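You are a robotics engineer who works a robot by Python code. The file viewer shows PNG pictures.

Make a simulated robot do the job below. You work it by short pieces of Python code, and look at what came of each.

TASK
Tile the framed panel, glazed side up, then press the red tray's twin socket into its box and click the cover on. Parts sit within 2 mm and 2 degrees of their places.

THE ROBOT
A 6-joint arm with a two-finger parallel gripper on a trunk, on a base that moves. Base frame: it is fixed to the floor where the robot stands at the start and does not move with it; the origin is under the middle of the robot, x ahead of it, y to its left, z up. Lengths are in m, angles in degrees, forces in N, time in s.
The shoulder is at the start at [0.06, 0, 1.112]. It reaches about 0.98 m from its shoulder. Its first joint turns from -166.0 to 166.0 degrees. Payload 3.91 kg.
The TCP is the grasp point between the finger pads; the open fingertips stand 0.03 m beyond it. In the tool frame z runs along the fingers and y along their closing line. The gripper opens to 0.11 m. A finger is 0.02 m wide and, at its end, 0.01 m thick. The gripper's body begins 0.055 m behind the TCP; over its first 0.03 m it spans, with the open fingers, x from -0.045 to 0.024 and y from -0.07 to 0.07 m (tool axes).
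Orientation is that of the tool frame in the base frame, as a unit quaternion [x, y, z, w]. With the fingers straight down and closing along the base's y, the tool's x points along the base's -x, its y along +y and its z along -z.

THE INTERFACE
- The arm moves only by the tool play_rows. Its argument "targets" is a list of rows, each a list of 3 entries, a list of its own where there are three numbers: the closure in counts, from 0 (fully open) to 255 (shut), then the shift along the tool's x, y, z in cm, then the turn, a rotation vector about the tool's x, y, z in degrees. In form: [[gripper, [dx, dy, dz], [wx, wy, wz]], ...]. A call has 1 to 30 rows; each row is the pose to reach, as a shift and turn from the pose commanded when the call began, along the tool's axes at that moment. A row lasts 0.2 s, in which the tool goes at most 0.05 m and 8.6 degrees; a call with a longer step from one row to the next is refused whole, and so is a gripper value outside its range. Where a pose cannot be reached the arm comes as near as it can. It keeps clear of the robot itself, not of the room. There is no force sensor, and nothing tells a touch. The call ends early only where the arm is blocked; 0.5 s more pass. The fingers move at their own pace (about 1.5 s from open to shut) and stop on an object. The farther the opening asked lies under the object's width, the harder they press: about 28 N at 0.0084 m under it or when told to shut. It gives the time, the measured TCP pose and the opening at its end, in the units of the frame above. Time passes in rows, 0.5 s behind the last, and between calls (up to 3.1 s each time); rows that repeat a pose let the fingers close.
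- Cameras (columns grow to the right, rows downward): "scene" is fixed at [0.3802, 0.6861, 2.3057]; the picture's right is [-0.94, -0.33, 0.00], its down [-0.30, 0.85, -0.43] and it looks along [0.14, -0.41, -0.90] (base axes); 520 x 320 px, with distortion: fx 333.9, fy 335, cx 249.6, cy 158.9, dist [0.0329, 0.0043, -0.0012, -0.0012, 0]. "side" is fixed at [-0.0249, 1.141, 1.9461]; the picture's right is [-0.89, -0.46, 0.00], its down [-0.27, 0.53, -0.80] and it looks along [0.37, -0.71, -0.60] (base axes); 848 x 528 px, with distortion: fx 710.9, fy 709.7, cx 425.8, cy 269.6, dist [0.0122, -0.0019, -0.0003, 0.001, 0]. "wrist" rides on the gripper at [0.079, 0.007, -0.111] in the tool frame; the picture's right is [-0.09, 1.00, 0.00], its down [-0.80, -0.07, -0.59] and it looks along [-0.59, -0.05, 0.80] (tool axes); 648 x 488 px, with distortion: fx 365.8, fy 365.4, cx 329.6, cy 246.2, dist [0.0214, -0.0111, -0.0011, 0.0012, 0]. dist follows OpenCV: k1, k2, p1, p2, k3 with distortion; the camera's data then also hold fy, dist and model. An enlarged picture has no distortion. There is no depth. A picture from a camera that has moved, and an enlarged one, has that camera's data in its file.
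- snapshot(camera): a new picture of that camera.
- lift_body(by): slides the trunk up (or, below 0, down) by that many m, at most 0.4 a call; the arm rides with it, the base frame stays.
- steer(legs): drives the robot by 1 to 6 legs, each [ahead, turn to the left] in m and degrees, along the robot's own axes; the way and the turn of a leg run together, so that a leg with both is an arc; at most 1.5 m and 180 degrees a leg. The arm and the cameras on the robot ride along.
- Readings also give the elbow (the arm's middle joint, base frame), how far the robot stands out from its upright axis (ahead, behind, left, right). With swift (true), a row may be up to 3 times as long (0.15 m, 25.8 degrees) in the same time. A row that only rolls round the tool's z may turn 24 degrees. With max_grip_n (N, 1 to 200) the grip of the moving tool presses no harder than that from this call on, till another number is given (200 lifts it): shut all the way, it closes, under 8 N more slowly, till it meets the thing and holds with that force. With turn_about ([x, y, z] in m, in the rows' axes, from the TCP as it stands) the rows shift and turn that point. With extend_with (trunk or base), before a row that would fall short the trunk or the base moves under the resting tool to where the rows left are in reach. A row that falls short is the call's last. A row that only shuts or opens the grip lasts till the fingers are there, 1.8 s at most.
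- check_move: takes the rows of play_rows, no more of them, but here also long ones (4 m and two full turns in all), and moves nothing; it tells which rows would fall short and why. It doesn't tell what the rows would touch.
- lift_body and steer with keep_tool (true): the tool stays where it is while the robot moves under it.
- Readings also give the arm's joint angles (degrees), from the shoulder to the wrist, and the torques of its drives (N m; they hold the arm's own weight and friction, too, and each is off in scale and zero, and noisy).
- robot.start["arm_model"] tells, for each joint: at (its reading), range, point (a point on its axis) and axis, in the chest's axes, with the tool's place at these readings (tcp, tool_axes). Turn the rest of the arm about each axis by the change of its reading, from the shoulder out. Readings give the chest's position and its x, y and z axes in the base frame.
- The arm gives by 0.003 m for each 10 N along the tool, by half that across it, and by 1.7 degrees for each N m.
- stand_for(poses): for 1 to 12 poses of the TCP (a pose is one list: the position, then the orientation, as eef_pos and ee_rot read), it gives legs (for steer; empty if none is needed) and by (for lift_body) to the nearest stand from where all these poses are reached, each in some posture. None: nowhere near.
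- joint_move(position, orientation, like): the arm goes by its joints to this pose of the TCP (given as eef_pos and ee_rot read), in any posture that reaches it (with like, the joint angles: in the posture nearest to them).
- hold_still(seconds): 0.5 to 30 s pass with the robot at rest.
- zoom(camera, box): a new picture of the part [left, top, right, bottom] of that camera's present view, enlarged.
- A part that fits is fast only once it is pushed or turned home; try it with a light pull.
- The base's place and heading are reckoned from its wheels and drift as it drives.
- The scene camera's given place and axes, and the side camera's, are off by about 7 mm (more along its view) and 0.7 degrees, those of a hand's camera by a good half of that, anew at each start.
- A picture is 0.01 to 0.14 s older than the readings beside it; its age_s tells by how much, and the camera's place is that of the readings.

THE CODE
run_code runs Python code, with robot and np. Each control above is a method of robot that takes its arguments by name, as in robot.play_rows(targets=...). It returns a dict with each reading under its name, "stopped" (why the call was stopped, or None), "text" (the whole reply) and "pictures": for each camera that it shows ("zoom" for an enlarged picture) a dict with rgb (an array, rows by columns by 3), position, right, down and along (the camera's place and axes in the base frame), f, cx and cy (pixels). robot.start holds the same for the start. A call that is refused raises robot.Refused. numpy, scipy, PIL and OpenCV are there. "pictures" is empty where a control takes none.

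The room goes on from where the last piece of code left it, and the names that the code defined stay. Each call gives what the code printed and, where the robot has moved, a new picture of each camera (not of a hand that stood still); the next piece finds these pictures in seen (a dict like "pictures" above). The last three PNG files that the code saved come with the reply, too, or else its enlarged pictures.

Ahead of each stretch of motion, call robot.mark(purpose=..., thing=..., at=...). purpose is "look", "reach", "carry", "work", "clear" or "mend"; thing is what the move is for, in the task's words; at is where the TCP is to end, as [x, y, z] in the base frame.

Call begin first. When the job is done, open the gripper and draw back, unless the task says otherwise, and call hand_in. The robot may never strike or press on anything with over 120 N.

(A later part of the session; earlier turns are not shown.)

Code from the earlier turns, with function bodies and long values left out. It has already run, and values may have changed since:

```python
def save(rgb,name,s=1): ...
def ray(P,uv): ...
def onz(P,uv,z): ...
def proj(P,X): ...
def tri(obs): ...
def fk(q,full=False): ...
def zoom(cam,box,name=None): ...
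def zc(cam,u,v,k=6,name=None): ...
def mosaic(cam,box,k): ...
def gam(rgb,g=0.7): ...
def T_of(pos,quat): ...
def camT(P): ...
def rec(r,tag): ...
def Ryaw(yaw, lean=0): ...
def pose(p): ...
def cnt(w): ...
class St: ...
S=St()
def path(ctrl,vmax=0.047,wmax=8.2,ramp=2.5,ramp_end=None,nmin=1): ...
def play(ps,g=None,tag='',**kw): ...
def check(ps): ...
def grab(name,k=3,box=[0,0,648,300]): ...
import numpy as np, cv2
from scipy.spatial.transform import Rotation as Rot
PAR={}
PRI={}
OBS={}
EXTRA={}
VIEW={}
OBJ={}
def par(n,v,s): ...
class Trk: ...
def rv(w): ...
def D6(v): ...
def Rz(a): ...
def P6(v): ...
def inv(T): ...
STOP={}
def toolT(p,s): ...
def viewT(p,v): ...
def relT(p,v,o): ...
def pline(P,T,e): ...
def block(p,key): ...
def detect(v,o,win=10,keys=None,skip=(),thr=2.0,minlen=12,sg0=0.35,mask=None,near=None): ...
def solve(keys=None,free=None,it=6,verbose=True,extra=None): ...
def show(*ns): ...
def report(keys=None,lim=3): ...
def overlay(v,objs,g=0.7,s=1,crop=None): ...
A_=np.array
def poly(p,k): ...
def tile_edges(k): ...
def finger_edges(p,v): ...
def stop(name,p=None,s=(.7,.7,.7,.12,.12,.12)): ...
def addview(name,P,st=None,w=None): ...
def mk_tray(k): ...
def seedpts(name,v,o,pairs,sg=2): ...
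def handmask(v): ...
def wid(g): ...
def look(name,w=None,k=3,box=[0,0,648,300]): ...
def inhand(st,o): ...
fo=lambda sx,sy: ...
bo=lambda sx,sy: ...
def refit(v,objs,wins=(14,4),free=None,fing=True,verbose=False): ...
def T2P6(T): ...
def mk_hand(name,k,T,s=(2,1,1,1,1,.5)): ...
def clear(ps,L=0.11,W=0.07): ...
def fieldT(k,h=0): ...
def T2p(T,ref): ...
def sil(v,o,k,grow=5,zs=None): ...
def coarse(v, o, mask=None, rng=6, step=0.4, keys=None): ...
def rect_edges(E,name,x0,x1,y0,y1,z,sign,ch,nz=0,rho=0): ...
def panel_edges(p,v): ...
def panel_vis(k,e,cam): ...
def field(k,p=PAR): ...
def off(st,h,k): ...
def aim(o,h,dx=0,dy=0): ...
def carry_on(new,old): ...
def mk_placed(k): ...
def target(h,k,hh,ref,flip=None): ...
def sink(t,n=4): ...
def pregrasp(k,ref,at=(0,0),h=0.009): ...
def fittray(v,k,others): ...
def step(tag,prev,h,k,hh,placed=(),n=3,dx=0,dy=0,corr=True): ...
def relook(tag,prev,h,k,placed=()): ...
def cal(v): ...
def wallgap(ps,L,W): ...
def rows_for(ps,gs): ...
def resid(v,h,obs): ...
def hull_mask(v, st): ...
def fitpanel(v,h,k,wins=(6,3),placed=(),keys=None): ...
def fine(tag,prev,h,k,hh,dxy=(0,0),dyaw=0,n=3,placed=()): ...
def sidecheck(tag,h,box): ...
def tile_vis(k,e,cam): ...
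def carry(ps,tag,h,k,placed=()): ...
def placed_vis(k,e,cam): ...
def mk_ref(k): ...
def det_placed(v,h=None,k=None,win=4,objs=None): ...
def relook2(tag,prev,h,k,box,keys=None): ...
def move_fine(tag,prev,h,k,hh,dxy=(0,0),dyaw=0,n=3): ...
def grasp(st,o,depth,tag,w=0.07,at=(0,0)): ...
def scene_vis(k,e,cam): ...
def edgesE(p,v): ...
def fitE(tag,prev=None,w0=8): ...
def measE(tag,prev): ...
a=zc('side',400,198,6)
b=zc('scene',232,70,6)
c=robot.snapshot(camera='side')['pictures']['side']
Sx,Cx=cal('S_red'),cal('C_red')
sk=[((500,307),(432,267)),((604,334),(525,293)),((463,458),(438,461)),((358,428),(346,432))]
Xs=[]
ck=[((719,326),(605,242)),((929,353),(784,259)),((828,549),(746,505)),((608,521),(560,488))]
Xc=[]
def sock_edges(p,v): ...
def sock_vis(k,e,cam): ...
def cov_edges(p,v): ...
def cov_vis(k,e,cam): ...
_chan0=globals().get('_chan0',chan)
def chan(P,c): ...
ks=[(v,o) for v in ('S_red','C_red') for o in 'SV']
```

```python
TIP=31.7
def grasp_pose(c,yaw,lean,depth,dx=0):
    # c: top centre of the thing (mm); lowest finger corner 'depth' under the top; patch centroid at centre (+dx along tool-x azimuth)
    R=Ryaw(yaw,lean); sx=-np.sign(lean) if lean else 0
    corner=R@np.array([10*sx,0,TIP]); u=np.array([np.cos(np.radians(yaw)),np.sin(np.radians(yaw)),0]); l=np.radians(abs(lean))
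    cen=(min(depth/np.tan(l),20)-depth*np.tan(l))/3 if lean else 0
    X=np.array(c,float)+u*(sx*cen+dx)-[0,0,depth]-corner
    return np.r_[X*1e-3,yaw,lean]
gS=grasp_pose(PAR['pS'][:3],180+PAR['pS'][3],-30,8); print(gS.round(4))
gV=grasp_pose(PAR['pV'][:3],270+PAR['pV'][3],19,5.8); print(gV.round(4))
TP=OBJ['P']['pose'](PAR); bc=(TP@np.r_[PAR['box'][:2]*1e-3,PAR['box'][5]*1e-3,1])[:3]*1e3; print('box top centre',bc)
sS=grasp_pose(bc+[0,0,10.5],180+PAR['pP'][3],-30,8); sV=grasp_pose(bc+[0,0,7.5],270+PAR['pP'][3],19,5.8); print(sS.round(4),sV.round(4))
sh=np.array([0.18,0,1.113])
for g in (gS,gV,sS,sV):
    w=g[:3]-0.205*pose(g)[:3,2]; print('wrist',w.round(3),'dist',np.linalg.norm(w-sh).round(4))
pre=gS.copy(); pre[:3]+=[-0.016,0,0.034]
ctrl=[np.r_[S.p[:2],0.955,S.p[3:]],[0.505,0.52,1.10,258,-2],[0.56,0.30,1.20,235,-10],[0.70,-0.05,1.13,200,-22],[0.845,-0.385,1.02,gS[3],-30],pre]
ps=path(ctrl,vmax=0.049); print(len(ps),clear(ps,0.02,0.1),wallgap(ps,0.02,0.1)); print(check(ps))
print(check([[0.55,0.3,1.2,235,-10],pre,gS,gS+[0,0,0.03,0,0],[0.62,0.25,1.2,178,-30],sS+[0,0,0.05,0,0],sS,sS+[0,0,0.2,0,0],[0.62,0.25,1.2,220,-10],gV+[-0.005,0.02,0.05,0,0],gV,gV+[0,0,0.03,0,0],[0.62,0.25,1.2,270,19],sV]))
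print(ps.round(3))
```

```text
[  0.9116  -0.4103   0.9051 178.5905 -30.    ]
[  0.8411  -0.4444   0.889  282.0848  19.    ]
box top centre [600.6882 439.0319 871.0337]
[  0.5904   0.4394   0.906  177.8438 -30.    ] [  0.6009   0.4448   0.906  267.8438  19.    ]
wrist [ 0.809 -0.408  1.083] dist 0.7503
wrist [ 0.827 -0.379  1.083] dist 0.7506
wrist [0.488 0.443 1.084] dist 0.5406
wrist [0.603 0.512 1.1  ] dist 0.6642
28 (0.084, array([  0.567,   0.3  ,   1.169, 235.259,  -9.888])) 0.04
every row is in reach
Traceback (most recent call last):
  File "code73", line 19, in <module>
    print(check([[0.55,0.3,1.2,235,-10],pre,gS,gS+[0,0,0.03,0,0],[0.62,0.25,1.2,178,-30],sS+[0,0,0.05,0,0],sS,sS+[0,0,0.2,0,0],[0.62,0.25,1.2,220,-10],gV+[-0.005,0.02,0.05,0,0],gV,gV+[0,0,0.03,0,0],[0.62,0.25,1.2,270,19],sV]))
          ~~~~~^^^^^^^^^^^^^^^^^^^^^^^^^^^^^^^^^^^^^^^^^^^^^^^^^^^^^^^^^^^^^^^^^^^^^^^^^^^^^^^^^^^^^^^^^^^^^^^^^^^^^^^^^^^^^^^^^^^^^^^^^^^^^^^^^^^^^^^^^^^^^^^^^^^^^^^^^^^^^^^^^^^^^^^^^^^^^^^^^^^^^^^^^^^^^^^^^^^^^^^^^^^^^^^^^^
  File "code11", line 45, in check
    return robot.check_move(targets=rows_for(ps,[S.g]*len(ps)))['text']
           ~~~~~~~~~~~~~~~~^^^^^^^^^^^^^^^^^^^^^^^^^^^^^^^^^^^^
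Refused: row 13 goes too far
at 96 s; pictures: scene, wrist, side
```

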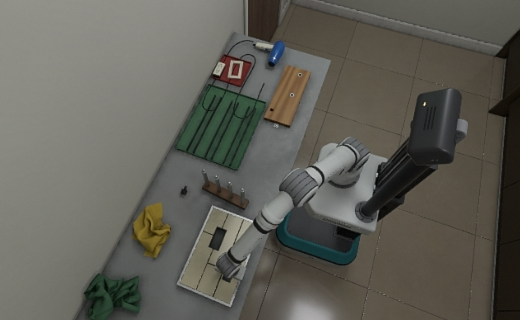

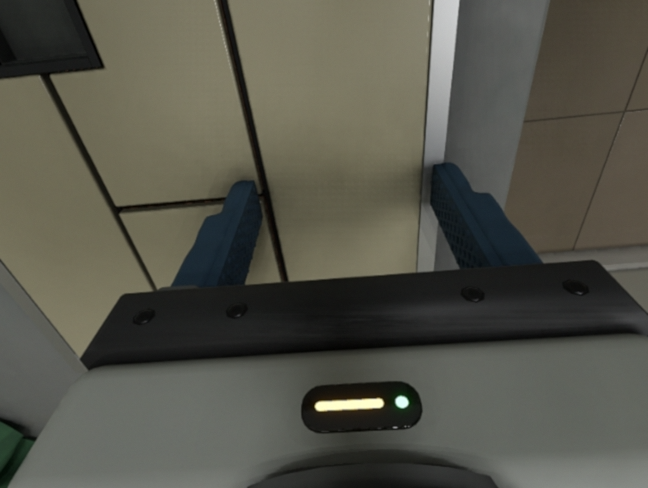

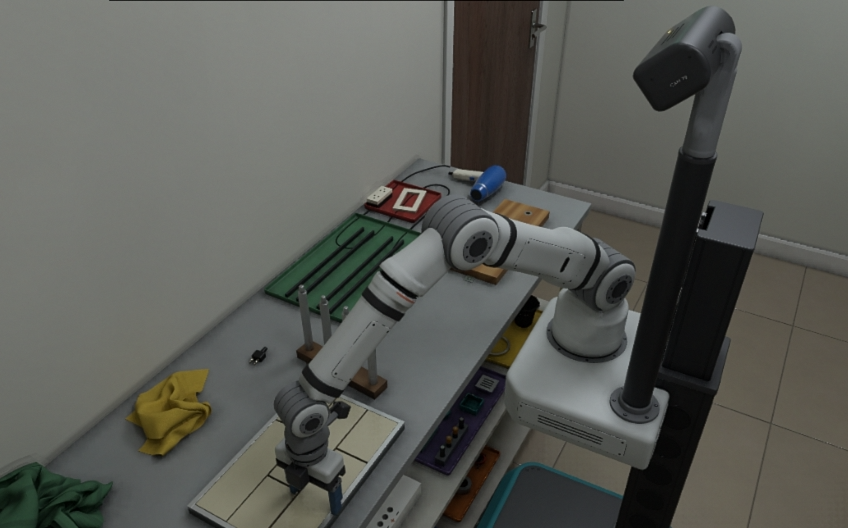

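```python
print(check([[0.55,0.3,1.2,235,-10],pre,gS,gS+[0,0,0.03,0,0],[0.62,0.25,1.2,178,-30],sS+[0,0,0.05,0,0],sS]))
print(check([[0.62,0.25,1.2,250,0],gV+[-0.005,0.02,0.05,0,0],gV,gV+[0,0,0.03,0,0],[0.62,0.25,1.2,270,19],sV]))
print(ps.round(3))
# box depth from earlier wrist views
def boxfloor(v,depths=(13,15,17)):
    P=VIEW[v]; T=relT(PAR,v,'P'); bx,by,bw,bl,bt,bh=PAR['box']
    pr=lambda X:(lambda c:c[:,:2]/c[:,2:]*P['f']+[P['cx'],P['cy']])(np.array(X)*1e-3@T[:3,:3].T+T[:3,3])
    Q=[(bx+sx*(bw/2-bt),by+sy*(bl/2-bt)) for sx,sy in [(-1,-1),(1,-1),(1,1),(-1,1)]]
    uv=pr([(x,y,bh) for x,y in Q]); l,t=np.maximum(uv.min(0)-50,0).astype(int); r,b=(uv.max(0)+50).astype(int)
    im=(np.clip((P['rgb'][t:b,l:r]/90.),0,1)**0.8*255).astype(np.uint8); im=np.ascontiguousarray(cv2.resize(im,None,fx=2,fy=2,interpolation=cv2.INTER_CUBIC))
    for d,c in zip((0,)+tuple(depths),[(255,255,0),(255,0,0),(0,255,0),(0,128,255)]):
        for u in pr([(x,y,bh-d) for x,y in Q]): cv2.circle(im,tuple(((u-[l,t])*2).astype(int)),3,c,-1)
    return im
for v in VIEW:
    if VIEW[v]['cam']=='wrist' and 'stop' in VIEW[v]:
        try:
            T=relT(PAR,v,'P'); c=T[:3,:3]@np.r_[PAR['box'][:2],7.8]*1e-3+T[:3,3]; uv=c[:2]/c[2]*VIEW[v]['f']+[VIEW[v]['cx'],VIEW[v]['cy']]
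            if 0<uv[0]<VIEW[v]['rgb'].shape[1] and 0<uv[1]<900 and c[2]>0: print(v,uv.round(),c[2].round(3))
        except Exception as e: pass
```

```text
every row is in reach
every row is in reach
[[  0.496   0.549   0.913 267.561  -0.011]
 [  0.496   0.547   0.942 266.883  -0.159]
 [  0.499   0.537   0.99  264.538  -0.703]
 [  0.504   0.52    1.035 261.151  -1.558]
 [  0.511   0.494   1.076 257.058  -2.691]
 [  0.52    0.46    1.11  252.572  -4.057]
 [  0.531   0.42    1.136 247.895  -5.578]
 [  0.543   0.376   1.154 243.142  -7.179]
 [  0.557   0.331   1.166 238.383  -8.811]
 [  0.572   0.285   1.171 233.65  -10.442]
 [  0.588   0.239   1.172 228.969 -12.056]
 [  0.605   0.193   1.169 224.397 -13.632]
 [  0.622   0.147   1.164 219.978 -15.159]
 [  0.64    0.102   1.156 215.732 -16.631]
 [  0.658   0.058   1.147 211.666 -18.049]
 [  0.676   0.013   1.137 207.78  -19.412]
 [  0.694  -0.031   1.126 204.072 -20.722]
 [  0.713  -0.075   1.114 200.538 -21.979]
 [  0.731  -0.118   1.102 197.172 -23.188]
 [  0.75   -0.162   1.089 193.96  -24.349]
 [  0.769  -0.205   1.075 190.897 -25.464]
 [  0.788  -0.247   1.059 187.992 -26.526]
 [  0.808  -0.288   1.042 185.27  -27.526]
 [  0.829  -0.327   1.022 182.785 -28.443]
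 [  0.852  -0.364   0.998 180.642 -29.237]
 [  0.875  -0.394   0.968 179.08  -29.818]
 [  0.891  -0.407   0.947 178.625 -29.987]
 [  0.896  -0.41    0.939 178.591 -30.   ]]
C5 [1820.   16.] 0.145
C6 [1922.    8.] 0.13
B3 [698. 111.] 0.139
B4 [701. 109.] 0.136
B5 [698. 112.] 0.136
B6 [695. 115.] 0.133
B7 [694. 115.] 0.133
D4 [747. 613.] 0.184
D4z [536. 689.] 0.184
D5 [744. 619.] 0.181
D6 [737. 638.] 0.178
D7 [736. 643.] 0.177
D7b [736. 643.] 0.177
D8 [740. 639.] 0.177
at 96 s; pictures: scene, wrist, side
```

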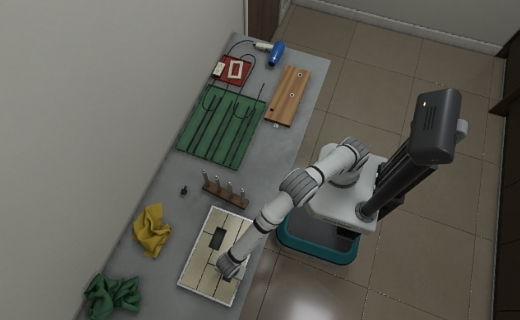

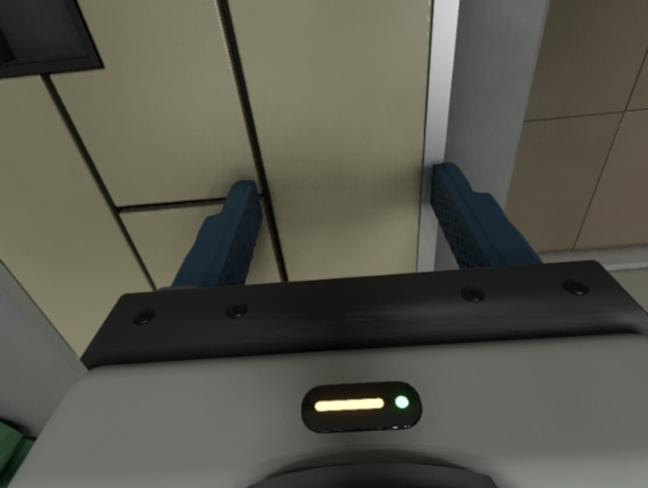

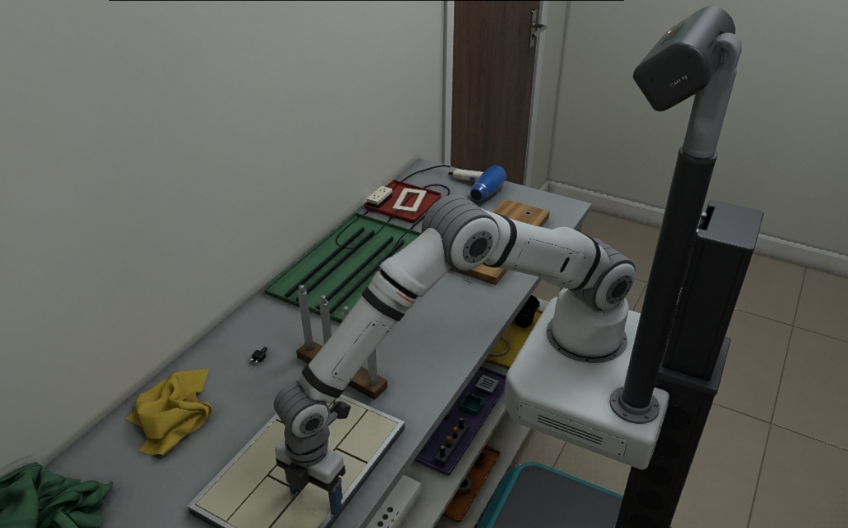

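```python
save(boxfloor('B7'),'a.png'); save(boxfloor('D8'),'b.png',1.4)
P=grab('tmpE',3,[0,0,216,162]) if False else None
```

```text
at 96 s; pictures: a.png, b.png
```

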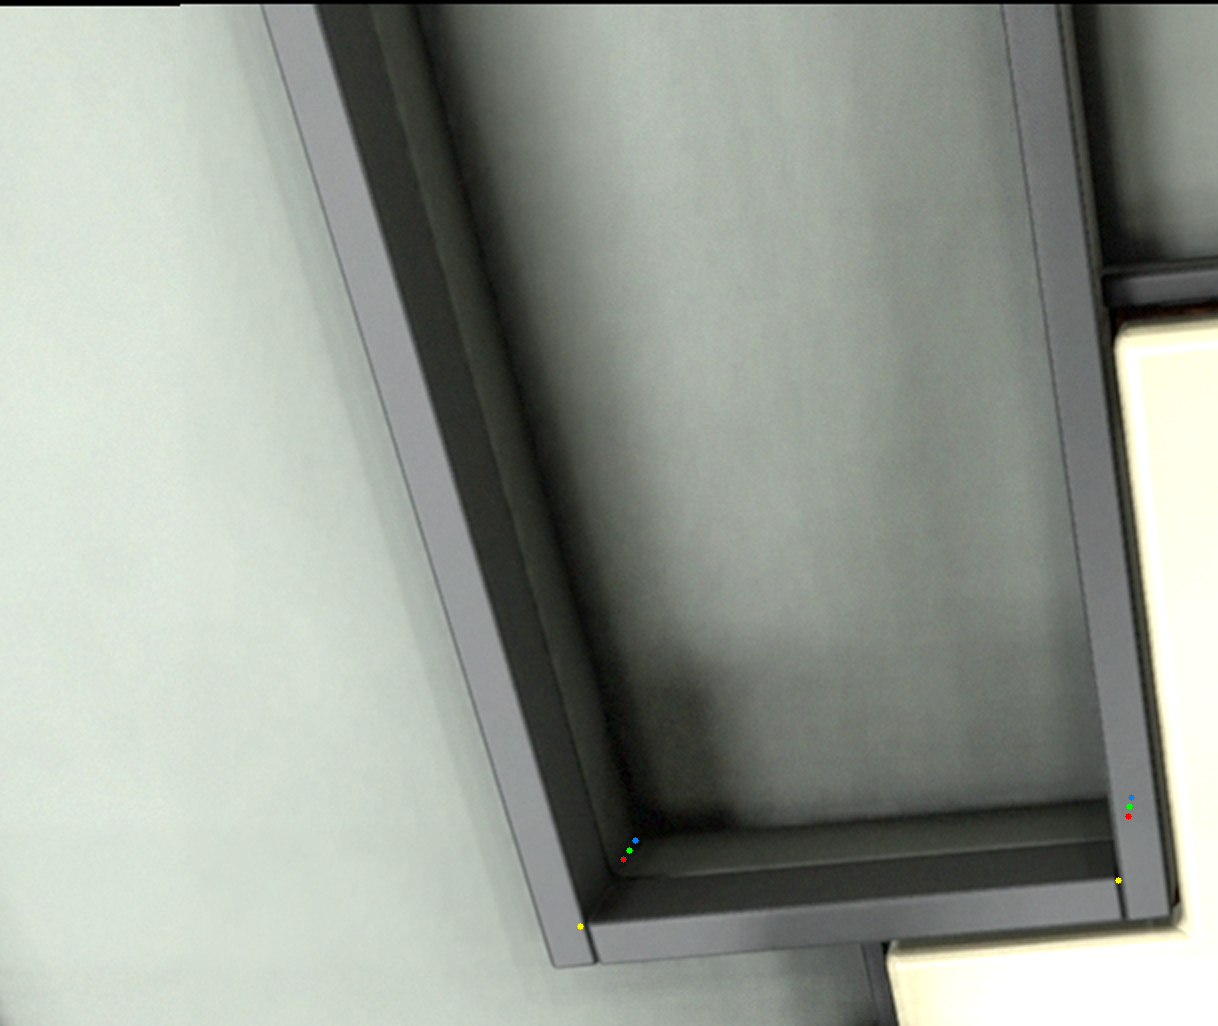

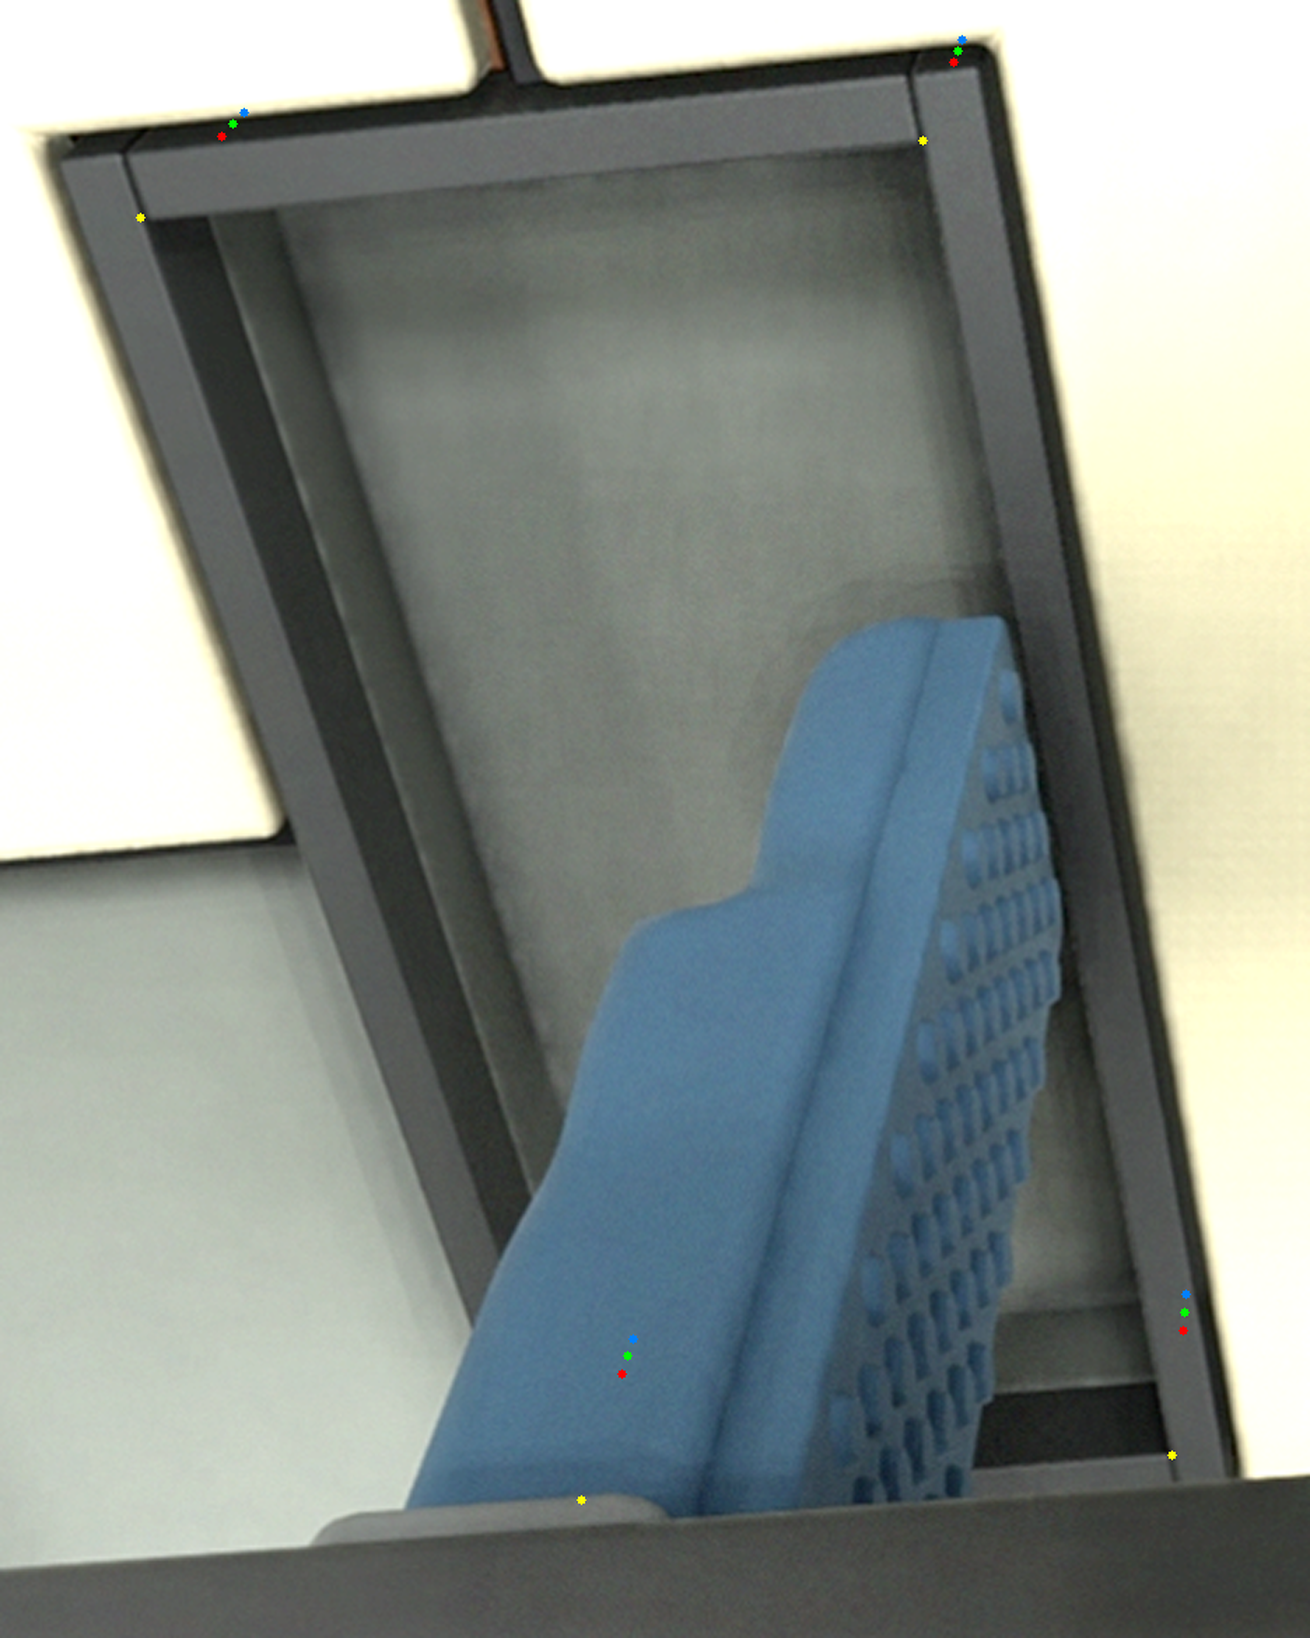

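```python
robot.mark(purpose='reach',thing="the red tray's twin socket",at=[float(x) for x in gS[:3]])
g=[S.g]*2+[int(round(x)) for x in np.linspace(S.g,cnt(0.100),10)]+[cnt(0.100)]*(len(ps)-12)
if 'every row' in check(ps): r=play(ps,g=g,tag='S1'); print(r['joint torques'])
look('S1'); OBS[('S1','fing')]=detect('S1','fing',win=6,minlen=8)
save(overlay('S1',['S','V','fing'],s=0.75),'a.png')
```

```text
S1 rows 28 t 102.4 stopped None cmd [  0.8956  -0.4103   0.9391 178.5905 -30.    ] err mm [-0.8  1.3 -0. ] rot(tool) [-0.05  0.09 -0.09] w 0.1006 q [33.7, 66.7, 0.0, 47.8, 23.5, 42.0, -46.6] chest [0.1199, 0.0, 1.113]
[0.44, -32.42, -1.42, -8.28, 0.6, -0.73, -0.02]
at 102 s; pictures: scene, wrist, side, a.png
```

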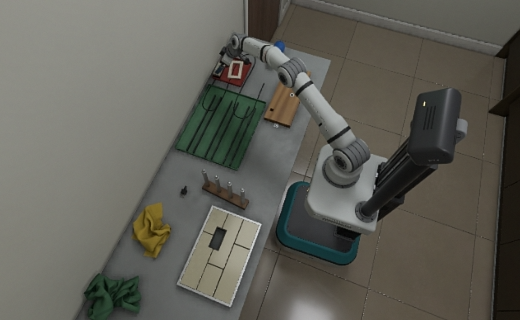

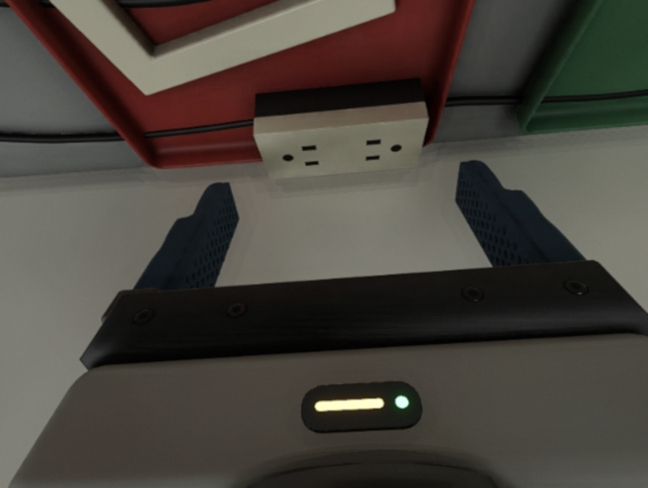

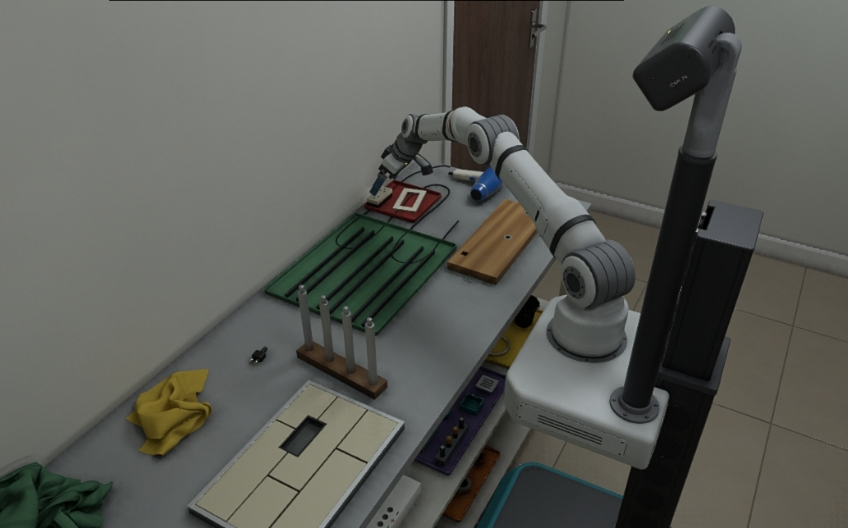

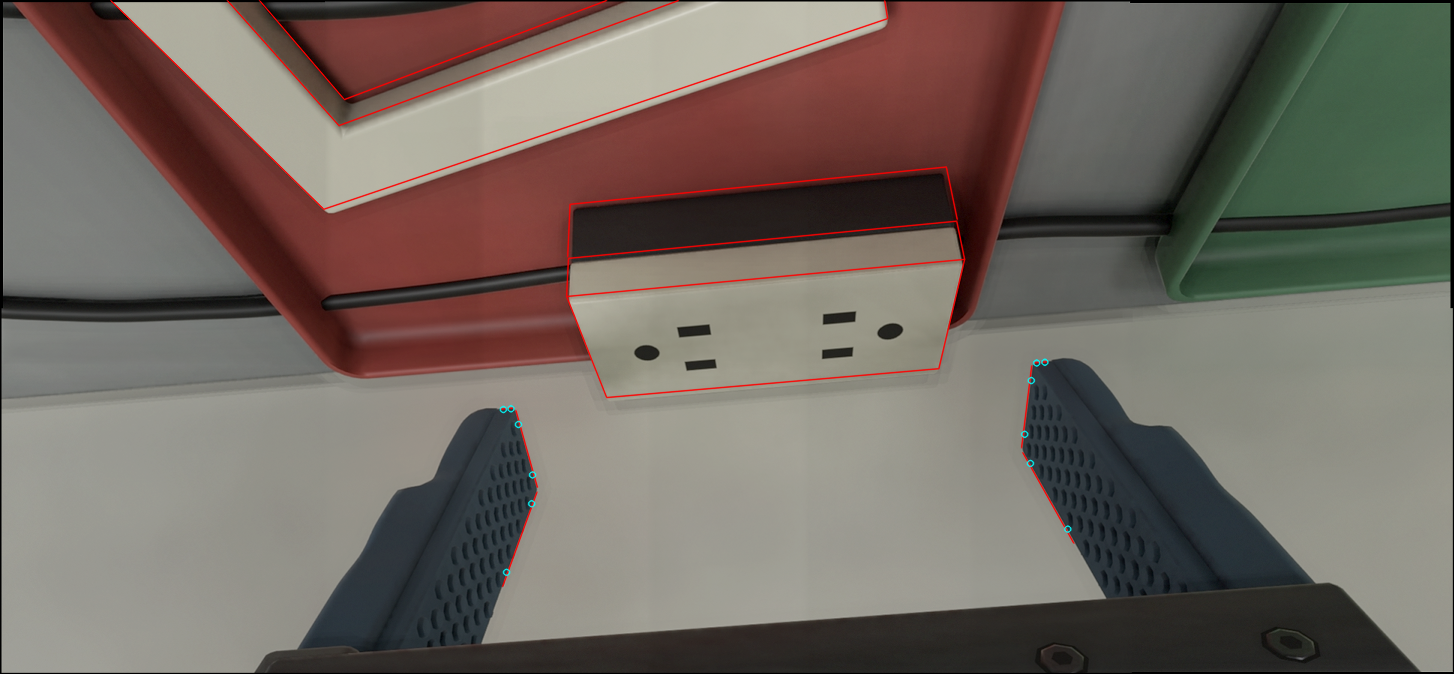

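```python
addview('S1z',mosaic('wrist',[235,60,445,195],6),'S1',wid(S.g))
addview('S_done',mosaic('side',[185,372,410,528],6)); addview('C_done',mosaic('scene',[172,200,268,310],6))
save(gam(VIEW['S_done']['rgb'],0.7) if True else 0,'a.png'); 
for w in (14,5):
    OBS[('S1z','S')]=detect('S1z','S',win=w,thr=0.8,sg0=0.6); OBS[('S1','V')]=detect('S1','V',win=w*0.7,thr=1)
    solve([('S1z','S'),('S1','V')],free=['tool_S1'],extra=[])
ksS=ks+[('S1z','S'),('S1','V')]
OBS[('S1z','S')]=detect('S1z','S',win=8,thr=0.8,sg0=0.6)
solve(ksS,free=['sdim','pS','cdim','pV','tool_S1'],extra=[]); show('sdim','pS','cdim','pV','tool_S1'); report(ksS,2)
save(overlay('S1z',['S'],s=1.15),'b.png'); save(gam(VIEW['C_done']['rgb'],0.8),'c.png',1.6)
```

```text
chi2/n 2.62 n 26 params 6
chi2/n 2.37 n 28 params 6
chi2/n 0.55 n 112 params 29
sdim [37.93 83.67 10.38 36.84 83.59 27.37] +- [0.11 0.12 0.07 0.46 0.18 0.25]
pS [ 922.04 -410.66  880.5    -1.5     0.      0.  ] +- [0.16 0.22 0.19 0.07 0.   0.  ]
cdim [ 69.98 120.01   6.87  39.09  85.06] +- [0.12 0.19 0.06 0.13 0.19]
pV [ 842.2  -449.89  861.65   12.11    0.      0.  ] +- [0.15 0.25 0.2  0.06 0.   0.  ]
tool_S1 [ 0.92 -0.04 -0.34 -0.    0.26 -0.03] +- [0.11 0.24 0.34 0.08 0.08 0.05]
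('S_red', 'S') 9 rms 0.8 {}
('S_red', 'V') 12 rms 0.6 {}
('C_red', 'S') 9 rms 0.5 {}
('C_red', 'V') 10 rms 1.0 {'cb3': [-0.8, -0.9], 'ob1': [-1.1, -1.1]}
('S1z', 'S') 10 rms 1.9 {'su3': [-4.3, -0.8], 'sv0': [-1.5, -1.3]}
('S1', 'V') 6 rms 0.9 {}
at 102 s; pictures: a.png, b.png, c.png
```

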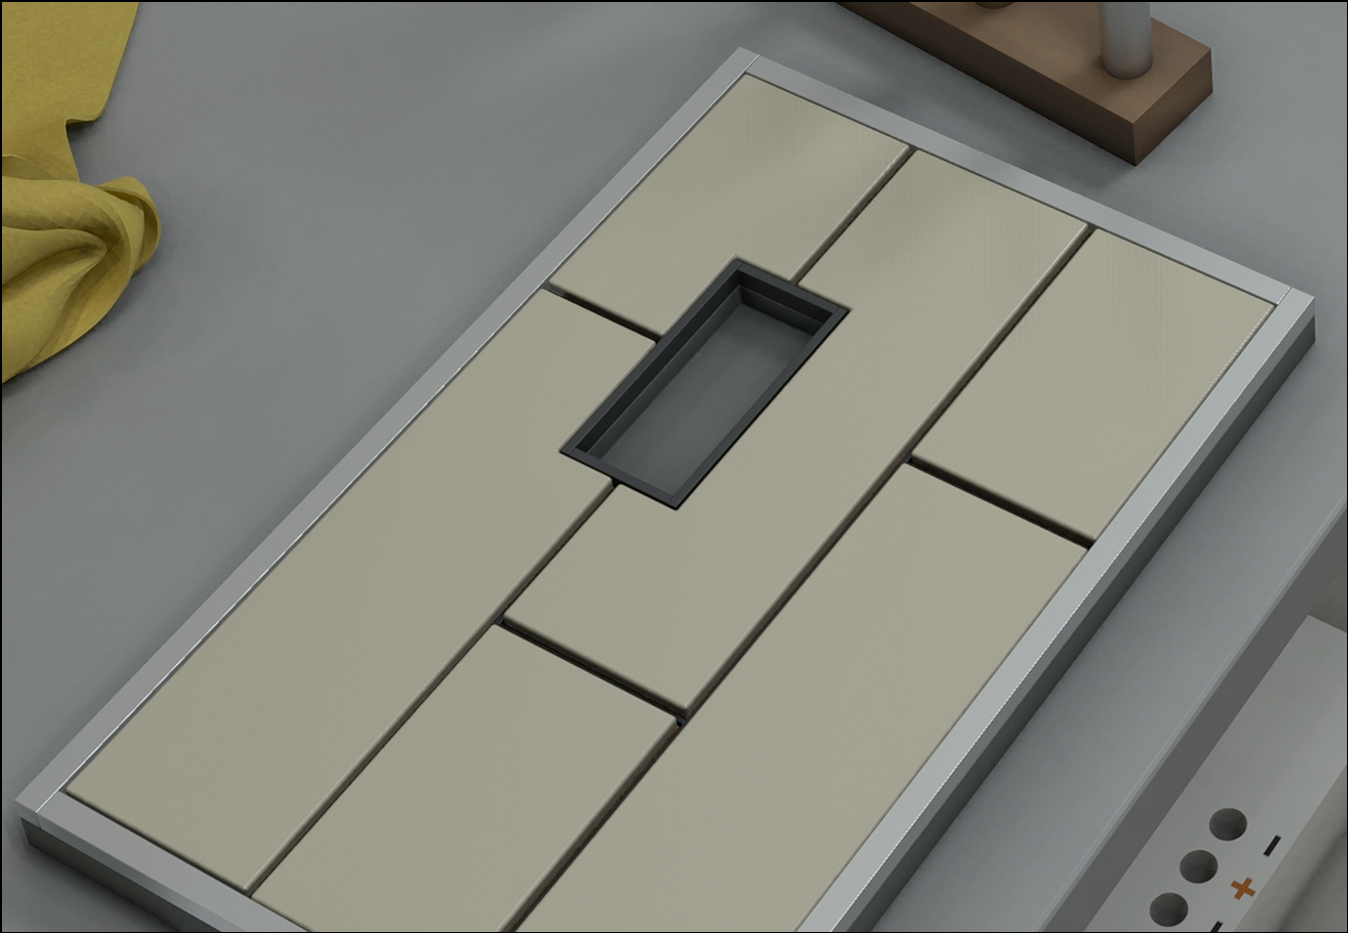

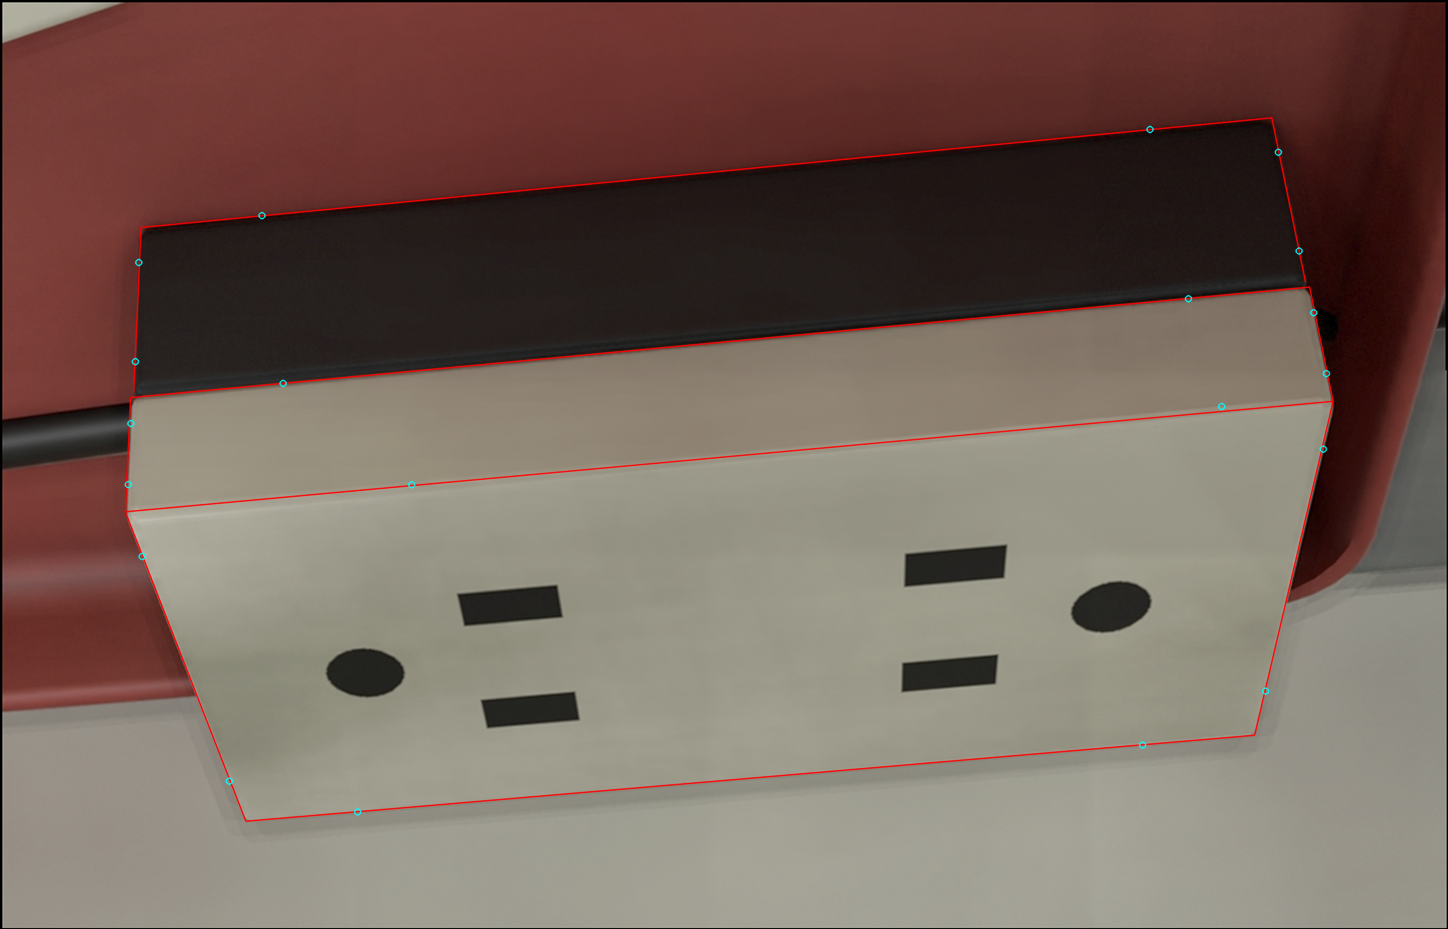

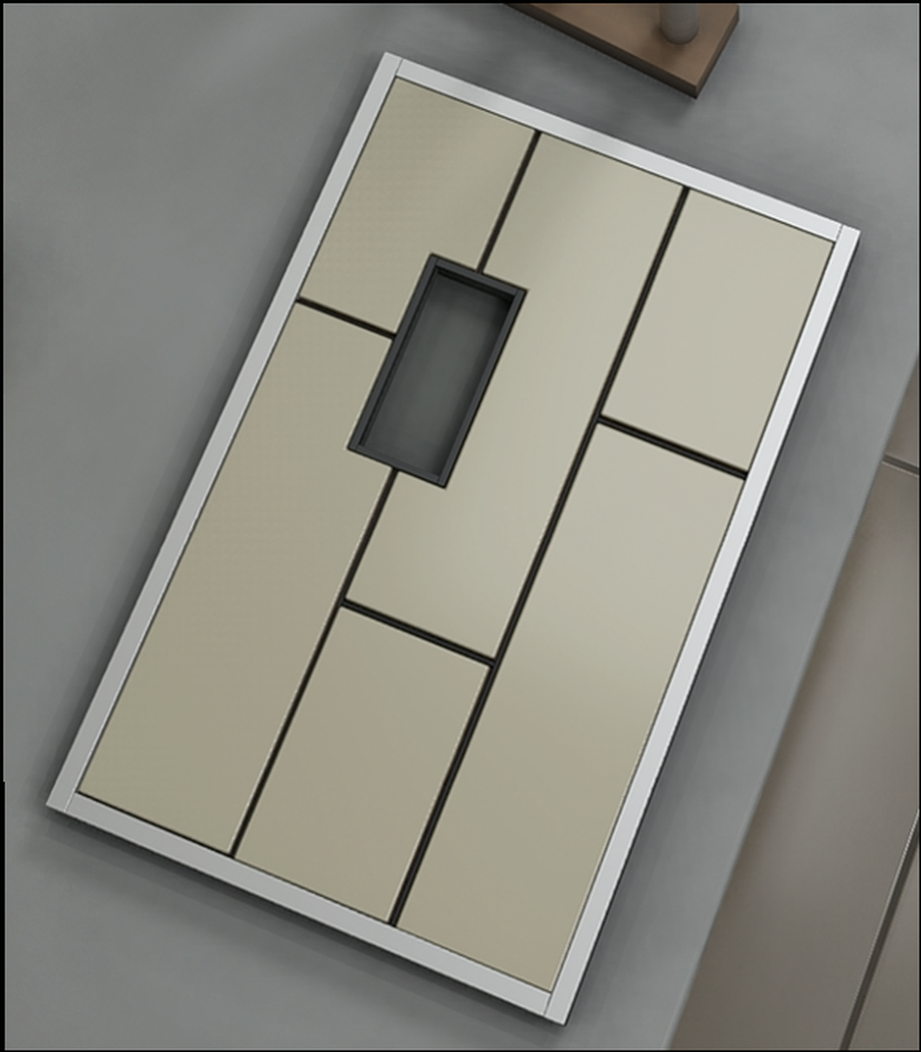

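```python
for v in ('S_done','C_done'):
    OBS[(v,'Ep')]=detect(v,'Ep',win=3,thr=1.5); print(v,resid(v,'Ep',OBS[(v,'Ep')]))
print(PRI['qE'])
solve([('S_done','Ep'),('C_done','Ep')],free=['qE'],extra=[]); show('qE'); report([('S_done','Ep'),('C_done','Ep')],1)
save(overlay('C_done',['Ep'],s=4,crop=(170,380,460,650)),'a.png')
P=cal('S1z'); TS=OBJ['S']['pose'](PAR)
for u in [(458,594),(557,586),(562,617),(465,625),(482,700),(575,692),(579,720),(487,727),(906,554),(1007,545),(1004,577),(905,586),(903,663),(998,655),(996,684),(902,691),(365,672),(1111,606)]:
    X=onz(P,np.array(u)/1.15,TS[2,3]); print(((inv(TS)@np.r_[X,1])[:2]*1e3).round(2),end=' ')
```

```text
S_done {'t0': [-1.8, -2.0], 't1': [-1.0, -1.6]}
C_done {'t0': [-0.9, -1.0], 't1': [-0.9, -0.9]}
(array([0., 0., 0., 0., 0., 0.]), array([0.4 , 0.4 , 0.15, 0.2 , 0.02, 0.02]))
chi2/n 0.15 n 8 params 6
qE [-0.43  0.62 -0.04  0.04  0.   -0.  ] +- [0.1  0.11 0.13 0.05 0.02 0.02]
('S_done', 'Ep') 2 rms 0.2 {}
('C_done', 'Ep') 2 rms 0.5 {'t1': [-0.4, -0.1]}
[ -7.14 -20.09] [ -7.05 -12.76] [ -3.5  -12.77] [ -3.57 -20.09] [  5.6  -20.07] [  5.61 -12.74] [  9.21 -12.8 ] [  9.09 -20.15] [-7.14 12.92] [-7.14 20.28] [-3.6  20.24] [-3.57 12.9 ] [ 5.56 12.89] [ 5.6  20.25] [ 9.23 20.27] [ 9.08 12.86] [  0.91 -28.47] [ 0.86 28.55]
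at 102 s; pictures: a.png
```

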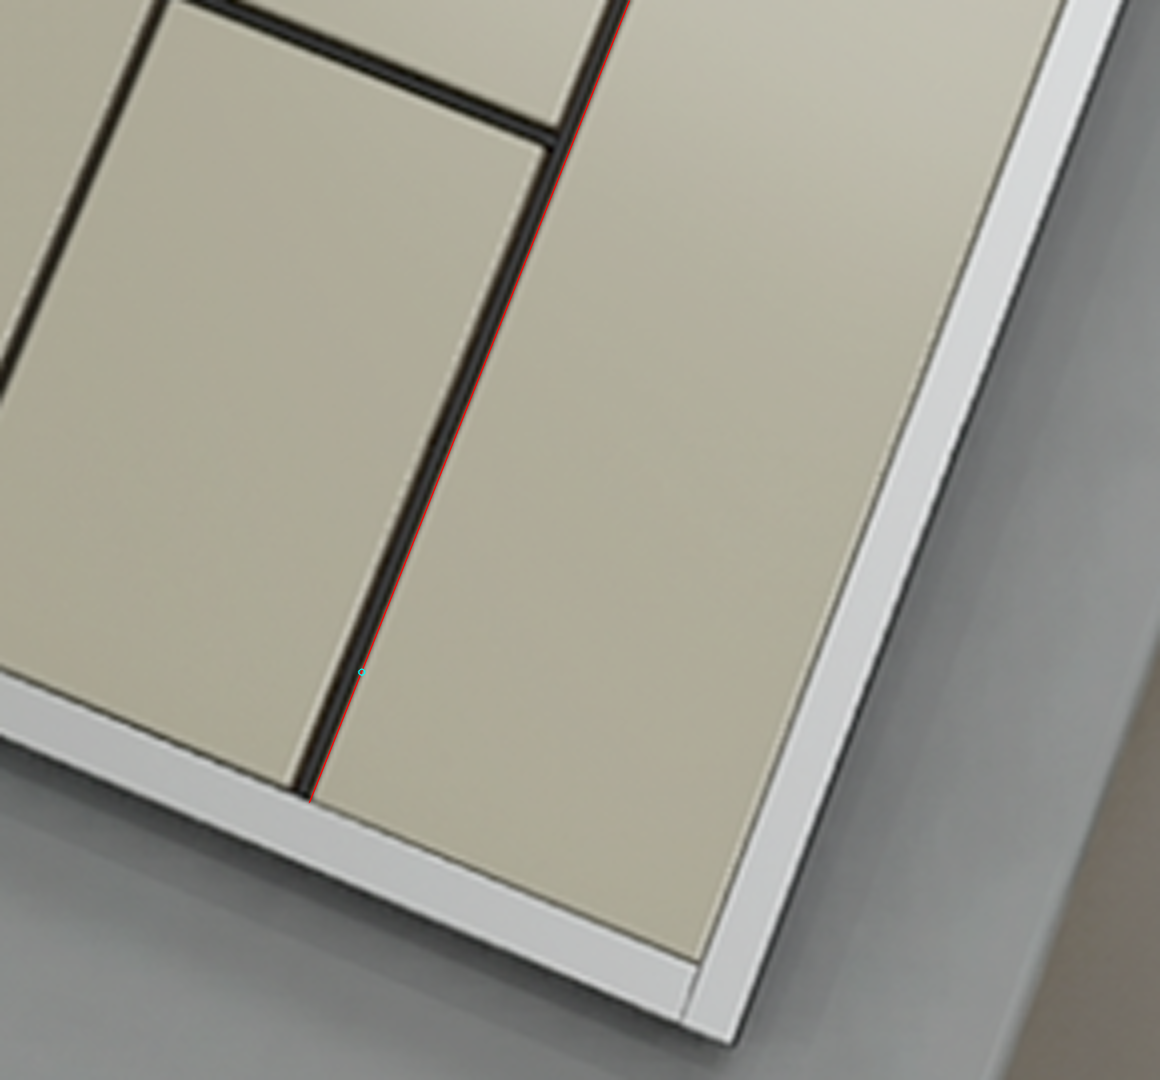

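```python
par('slot',[6.35,16.5,3.2,7.2,0.4],[0.3,0.3,0.5,0.4,0.3]); par('sbev',[0.5,0.5],[0.3,0.3])
par('sdim',[38,84,10.5,38,84,27],[1,1,1,1,1,1])
def tie(p):
    W,L,h,W2,L2,H=p['sdim']; return np.array([(W-W2)/0.1,(L-L2)/0.1])
EXTRA.clear(); EXTRA['tie']=tie
def sock_edges(p,v):
    W,L,h,W2,L2,H=p['sdim']; a,b,w,l,dz=p['slot']; r1,r2=p['sbev']; E={}
    rect_edges(E,'st',-W/2,W/2,-L/2,L/2,0,1,('G',-1),1,r1)
    rect_edges(E,'sm',-W/2,W/2,-L/2,L/2,-h,1,('G',-1),-1)
    rect_edges(E,'sb',-W2/2,W2/2,-L2/2,L2/2,-H+2*r2,1,('R',1),-1,r2)
    for i,(sx,sy) in enumerate([(-1,-1),(1,-1),(1,1),(-1,1)]):
        E['sv%d'%i]=(A_([sx*(W/2-r1),sy*(L/2-r1),0.]),A_([sx*(W/2-r1),sy*(L/2-r1),-h]),r1,A_([sx,sy,0.]),('G',-1),A_([sx,sy]))
        E['sw%d'%i]=(A_([sx*(W2/2-r2),sy*(L2/2-r2),-h-1.]),A_([sx*(W2/2-r2),sy*(L2/2-r2),-H]),r2,A_([sx,sy,0.]),('R',1),A_([sx,sy]))
        rect_edges(E,'kt%d'%i,sx*a-w/2,sx*a+w/2,sy*b-l/2,sy*b+l/2,dz,1,('G',1),1)
        rect_edges(E,'kb%d'%i,sx*a-w/2,sx*a+w/2,sy*b-l/2,sy*b+l/2,0,1,('G',1),-1)
    return E
def sock_vis(k,e,cam):
    r=cam-e[0]; t=k[:2]
    if t in('sv','sw'): return (r[0]*e[5][0])*(r[1]*e[5][1])<0 and min(abs(r[0]),abs(r[1]))>0.05*abs(r[2])
    s=r[:2]@e[5]/abs(r[2])
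    if t[0]=='k' and np.linalg.norm(cam)>400: return False
    if t in('st','kt'): return s<-0.005
    if t=='kb': return s>0.005
    return s>0.1
OBJ['S'].update(edges=sock_edges,vis=sock_vis)
for v in ('S_red','C_red','S1z'): OBS[(v,'S')]={k:x for k,x in OBS[(v,'S')].items() if k[:2]!='su'}
OBS[('C_red','S')].pop('sb2',None)
for w in (10,5):
    OBS[('S1z','S')]=detect('S1z','S',win=w,thr=0.8,sg0=0.5,minlen=8)
    solve(ksS,free=['sdim','pS','cdim','pV','tool_S1','slot','sbev'],extra=['tie'])
show('sdim','pS','cdim','pV','tool_S1','slot','sbev'); report(ksS,2)
save(overlay('S1z',['S'],s=1.15),'b.png')
gS=grasp_pose(PAR['pS'][:3],180+PAR['pS'][3],-30,8); print(gS.round(5))
Tt=toolT(PAR,'S1'); print('actual-cmd mm',((Tt[:3,3]-STOP['S1'][:3,3])*1e3).round(2), Rot.from_matrix(Tt[:3,:3]@STOP['S1'][:3,:3].T).as_rotvec(degrees=True).round(2))
```

```text
chi2/n 0.30 n 134 params 36
chi2/n 0.30 n 134 params 36
sdim [37.57 83.74 10.97 37.56 83.67 27.81] +- [0.16 0.15 0.1  0.18 0.16 0.16]
pS [ 922.13 -410.89  880.84   -1.54    0.      0.  ] +- [0.18 0.25 0.22 0.07 0.   0.  ]
cdim [ 69.97 119.94   6.84  39.12  85.09] +- [0.12 0.19 0.06 0.13 0.19]
pV [ 842.19 -449.86  861.65   12.1     0.      0.  ] +- [0.15 0.25 0.2  0.06 0.   0.  ]
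tool_S1 [ 0.95 -0.34 -0.04 -0.05  0.14 -0.02] +- [0.12 0.26 0.37 0.07 0.08 0.05]
slot [ 6.32 16.37  2.86  7.27  0.64] +- [0.03 0.03 0.19 0.05 0.14]
sbev [0.53 0.78] +- [0.2  0.22]
('S_red', 'S') 7 rms 0.6 {}
('S_red', 'V') 12 rms 0.7 {}
('C_red', 'S') 6 rms 0.4 {}
('C_red', 'V') 10 rms 1.0 {'cb3': [-0.7, -0.9], 'ob1': [-1.0, -1.0]}
('S1z', 'S') 25 rms 0.3 {}
('S1', 'V') 6 rms 0.9 {}
[  0.9119  -0.4106   0.9053 178.458  -30.    ]
actual-cmd mm [-0.85 -0.32 -0.44] [0.04 0.13 0.04]
at 102 s; pictures: b.png
```

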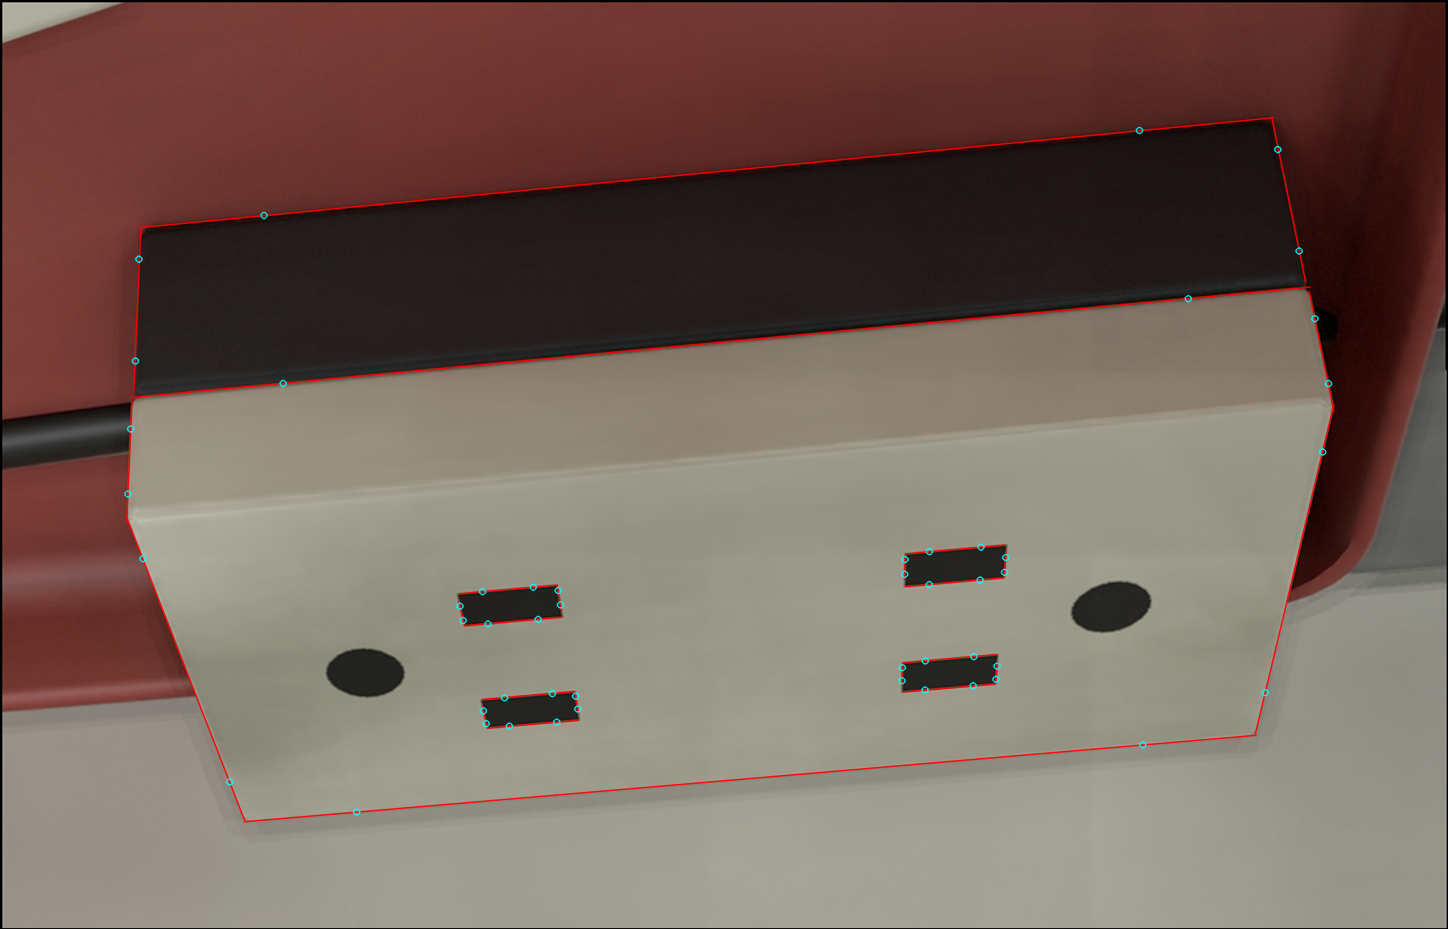

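```python
gS=grasp_pose(PAR['pS'][:3],180+PAR['pS'][3],-30,8.3); t=gS.copy(); t[:3]-=(Tt[:3,3]-STOP['S1'][:3,3])*0.8
robot.mark(purpose='reach',thing="the red tray's twin socket",at=[float(x) for x in t[:3]])
ps=[S.p+(t-S.p)*f for f in (0.22,0.6,0.88,1,1)]
g=[S.g]*4+[cnt(0.072)]
if 'every row' in check(ps): r=play(ps,g=g,tag='S2'); print(r['joint torques'])
look('S2',w=0.0825); carry_on('S2','S1'); addview('S2z',mosaic('wrist',[205,105,490,255],6),'S2',0.0825); handmask('S2z')
save(overlay('S2z',['S'],s=0.85),'a.png'); save(zc('side',385,190,6)['rgb'],'b.png',1.5)
```

```text
S2 rows 5 t 104.3 stopped None cmd [  0.9124  -0.4104   0.9053 178.458  -30.    ] err mm [-0.7  1.2 -0. ] rot(tool) [-0.11  0.09 -0.21] w 0.0827 q [33.0, 73.1, 0.0, 39.9, 22.5, 43.1, -44.9] chest [0.1201, 0.0, 1.113]
[0.67, -33.51, -1.11, -9.03, 0.47, -0.82, -0.03]
at 104 s; pictures: scene, wrist, side, a.png, b.png
```

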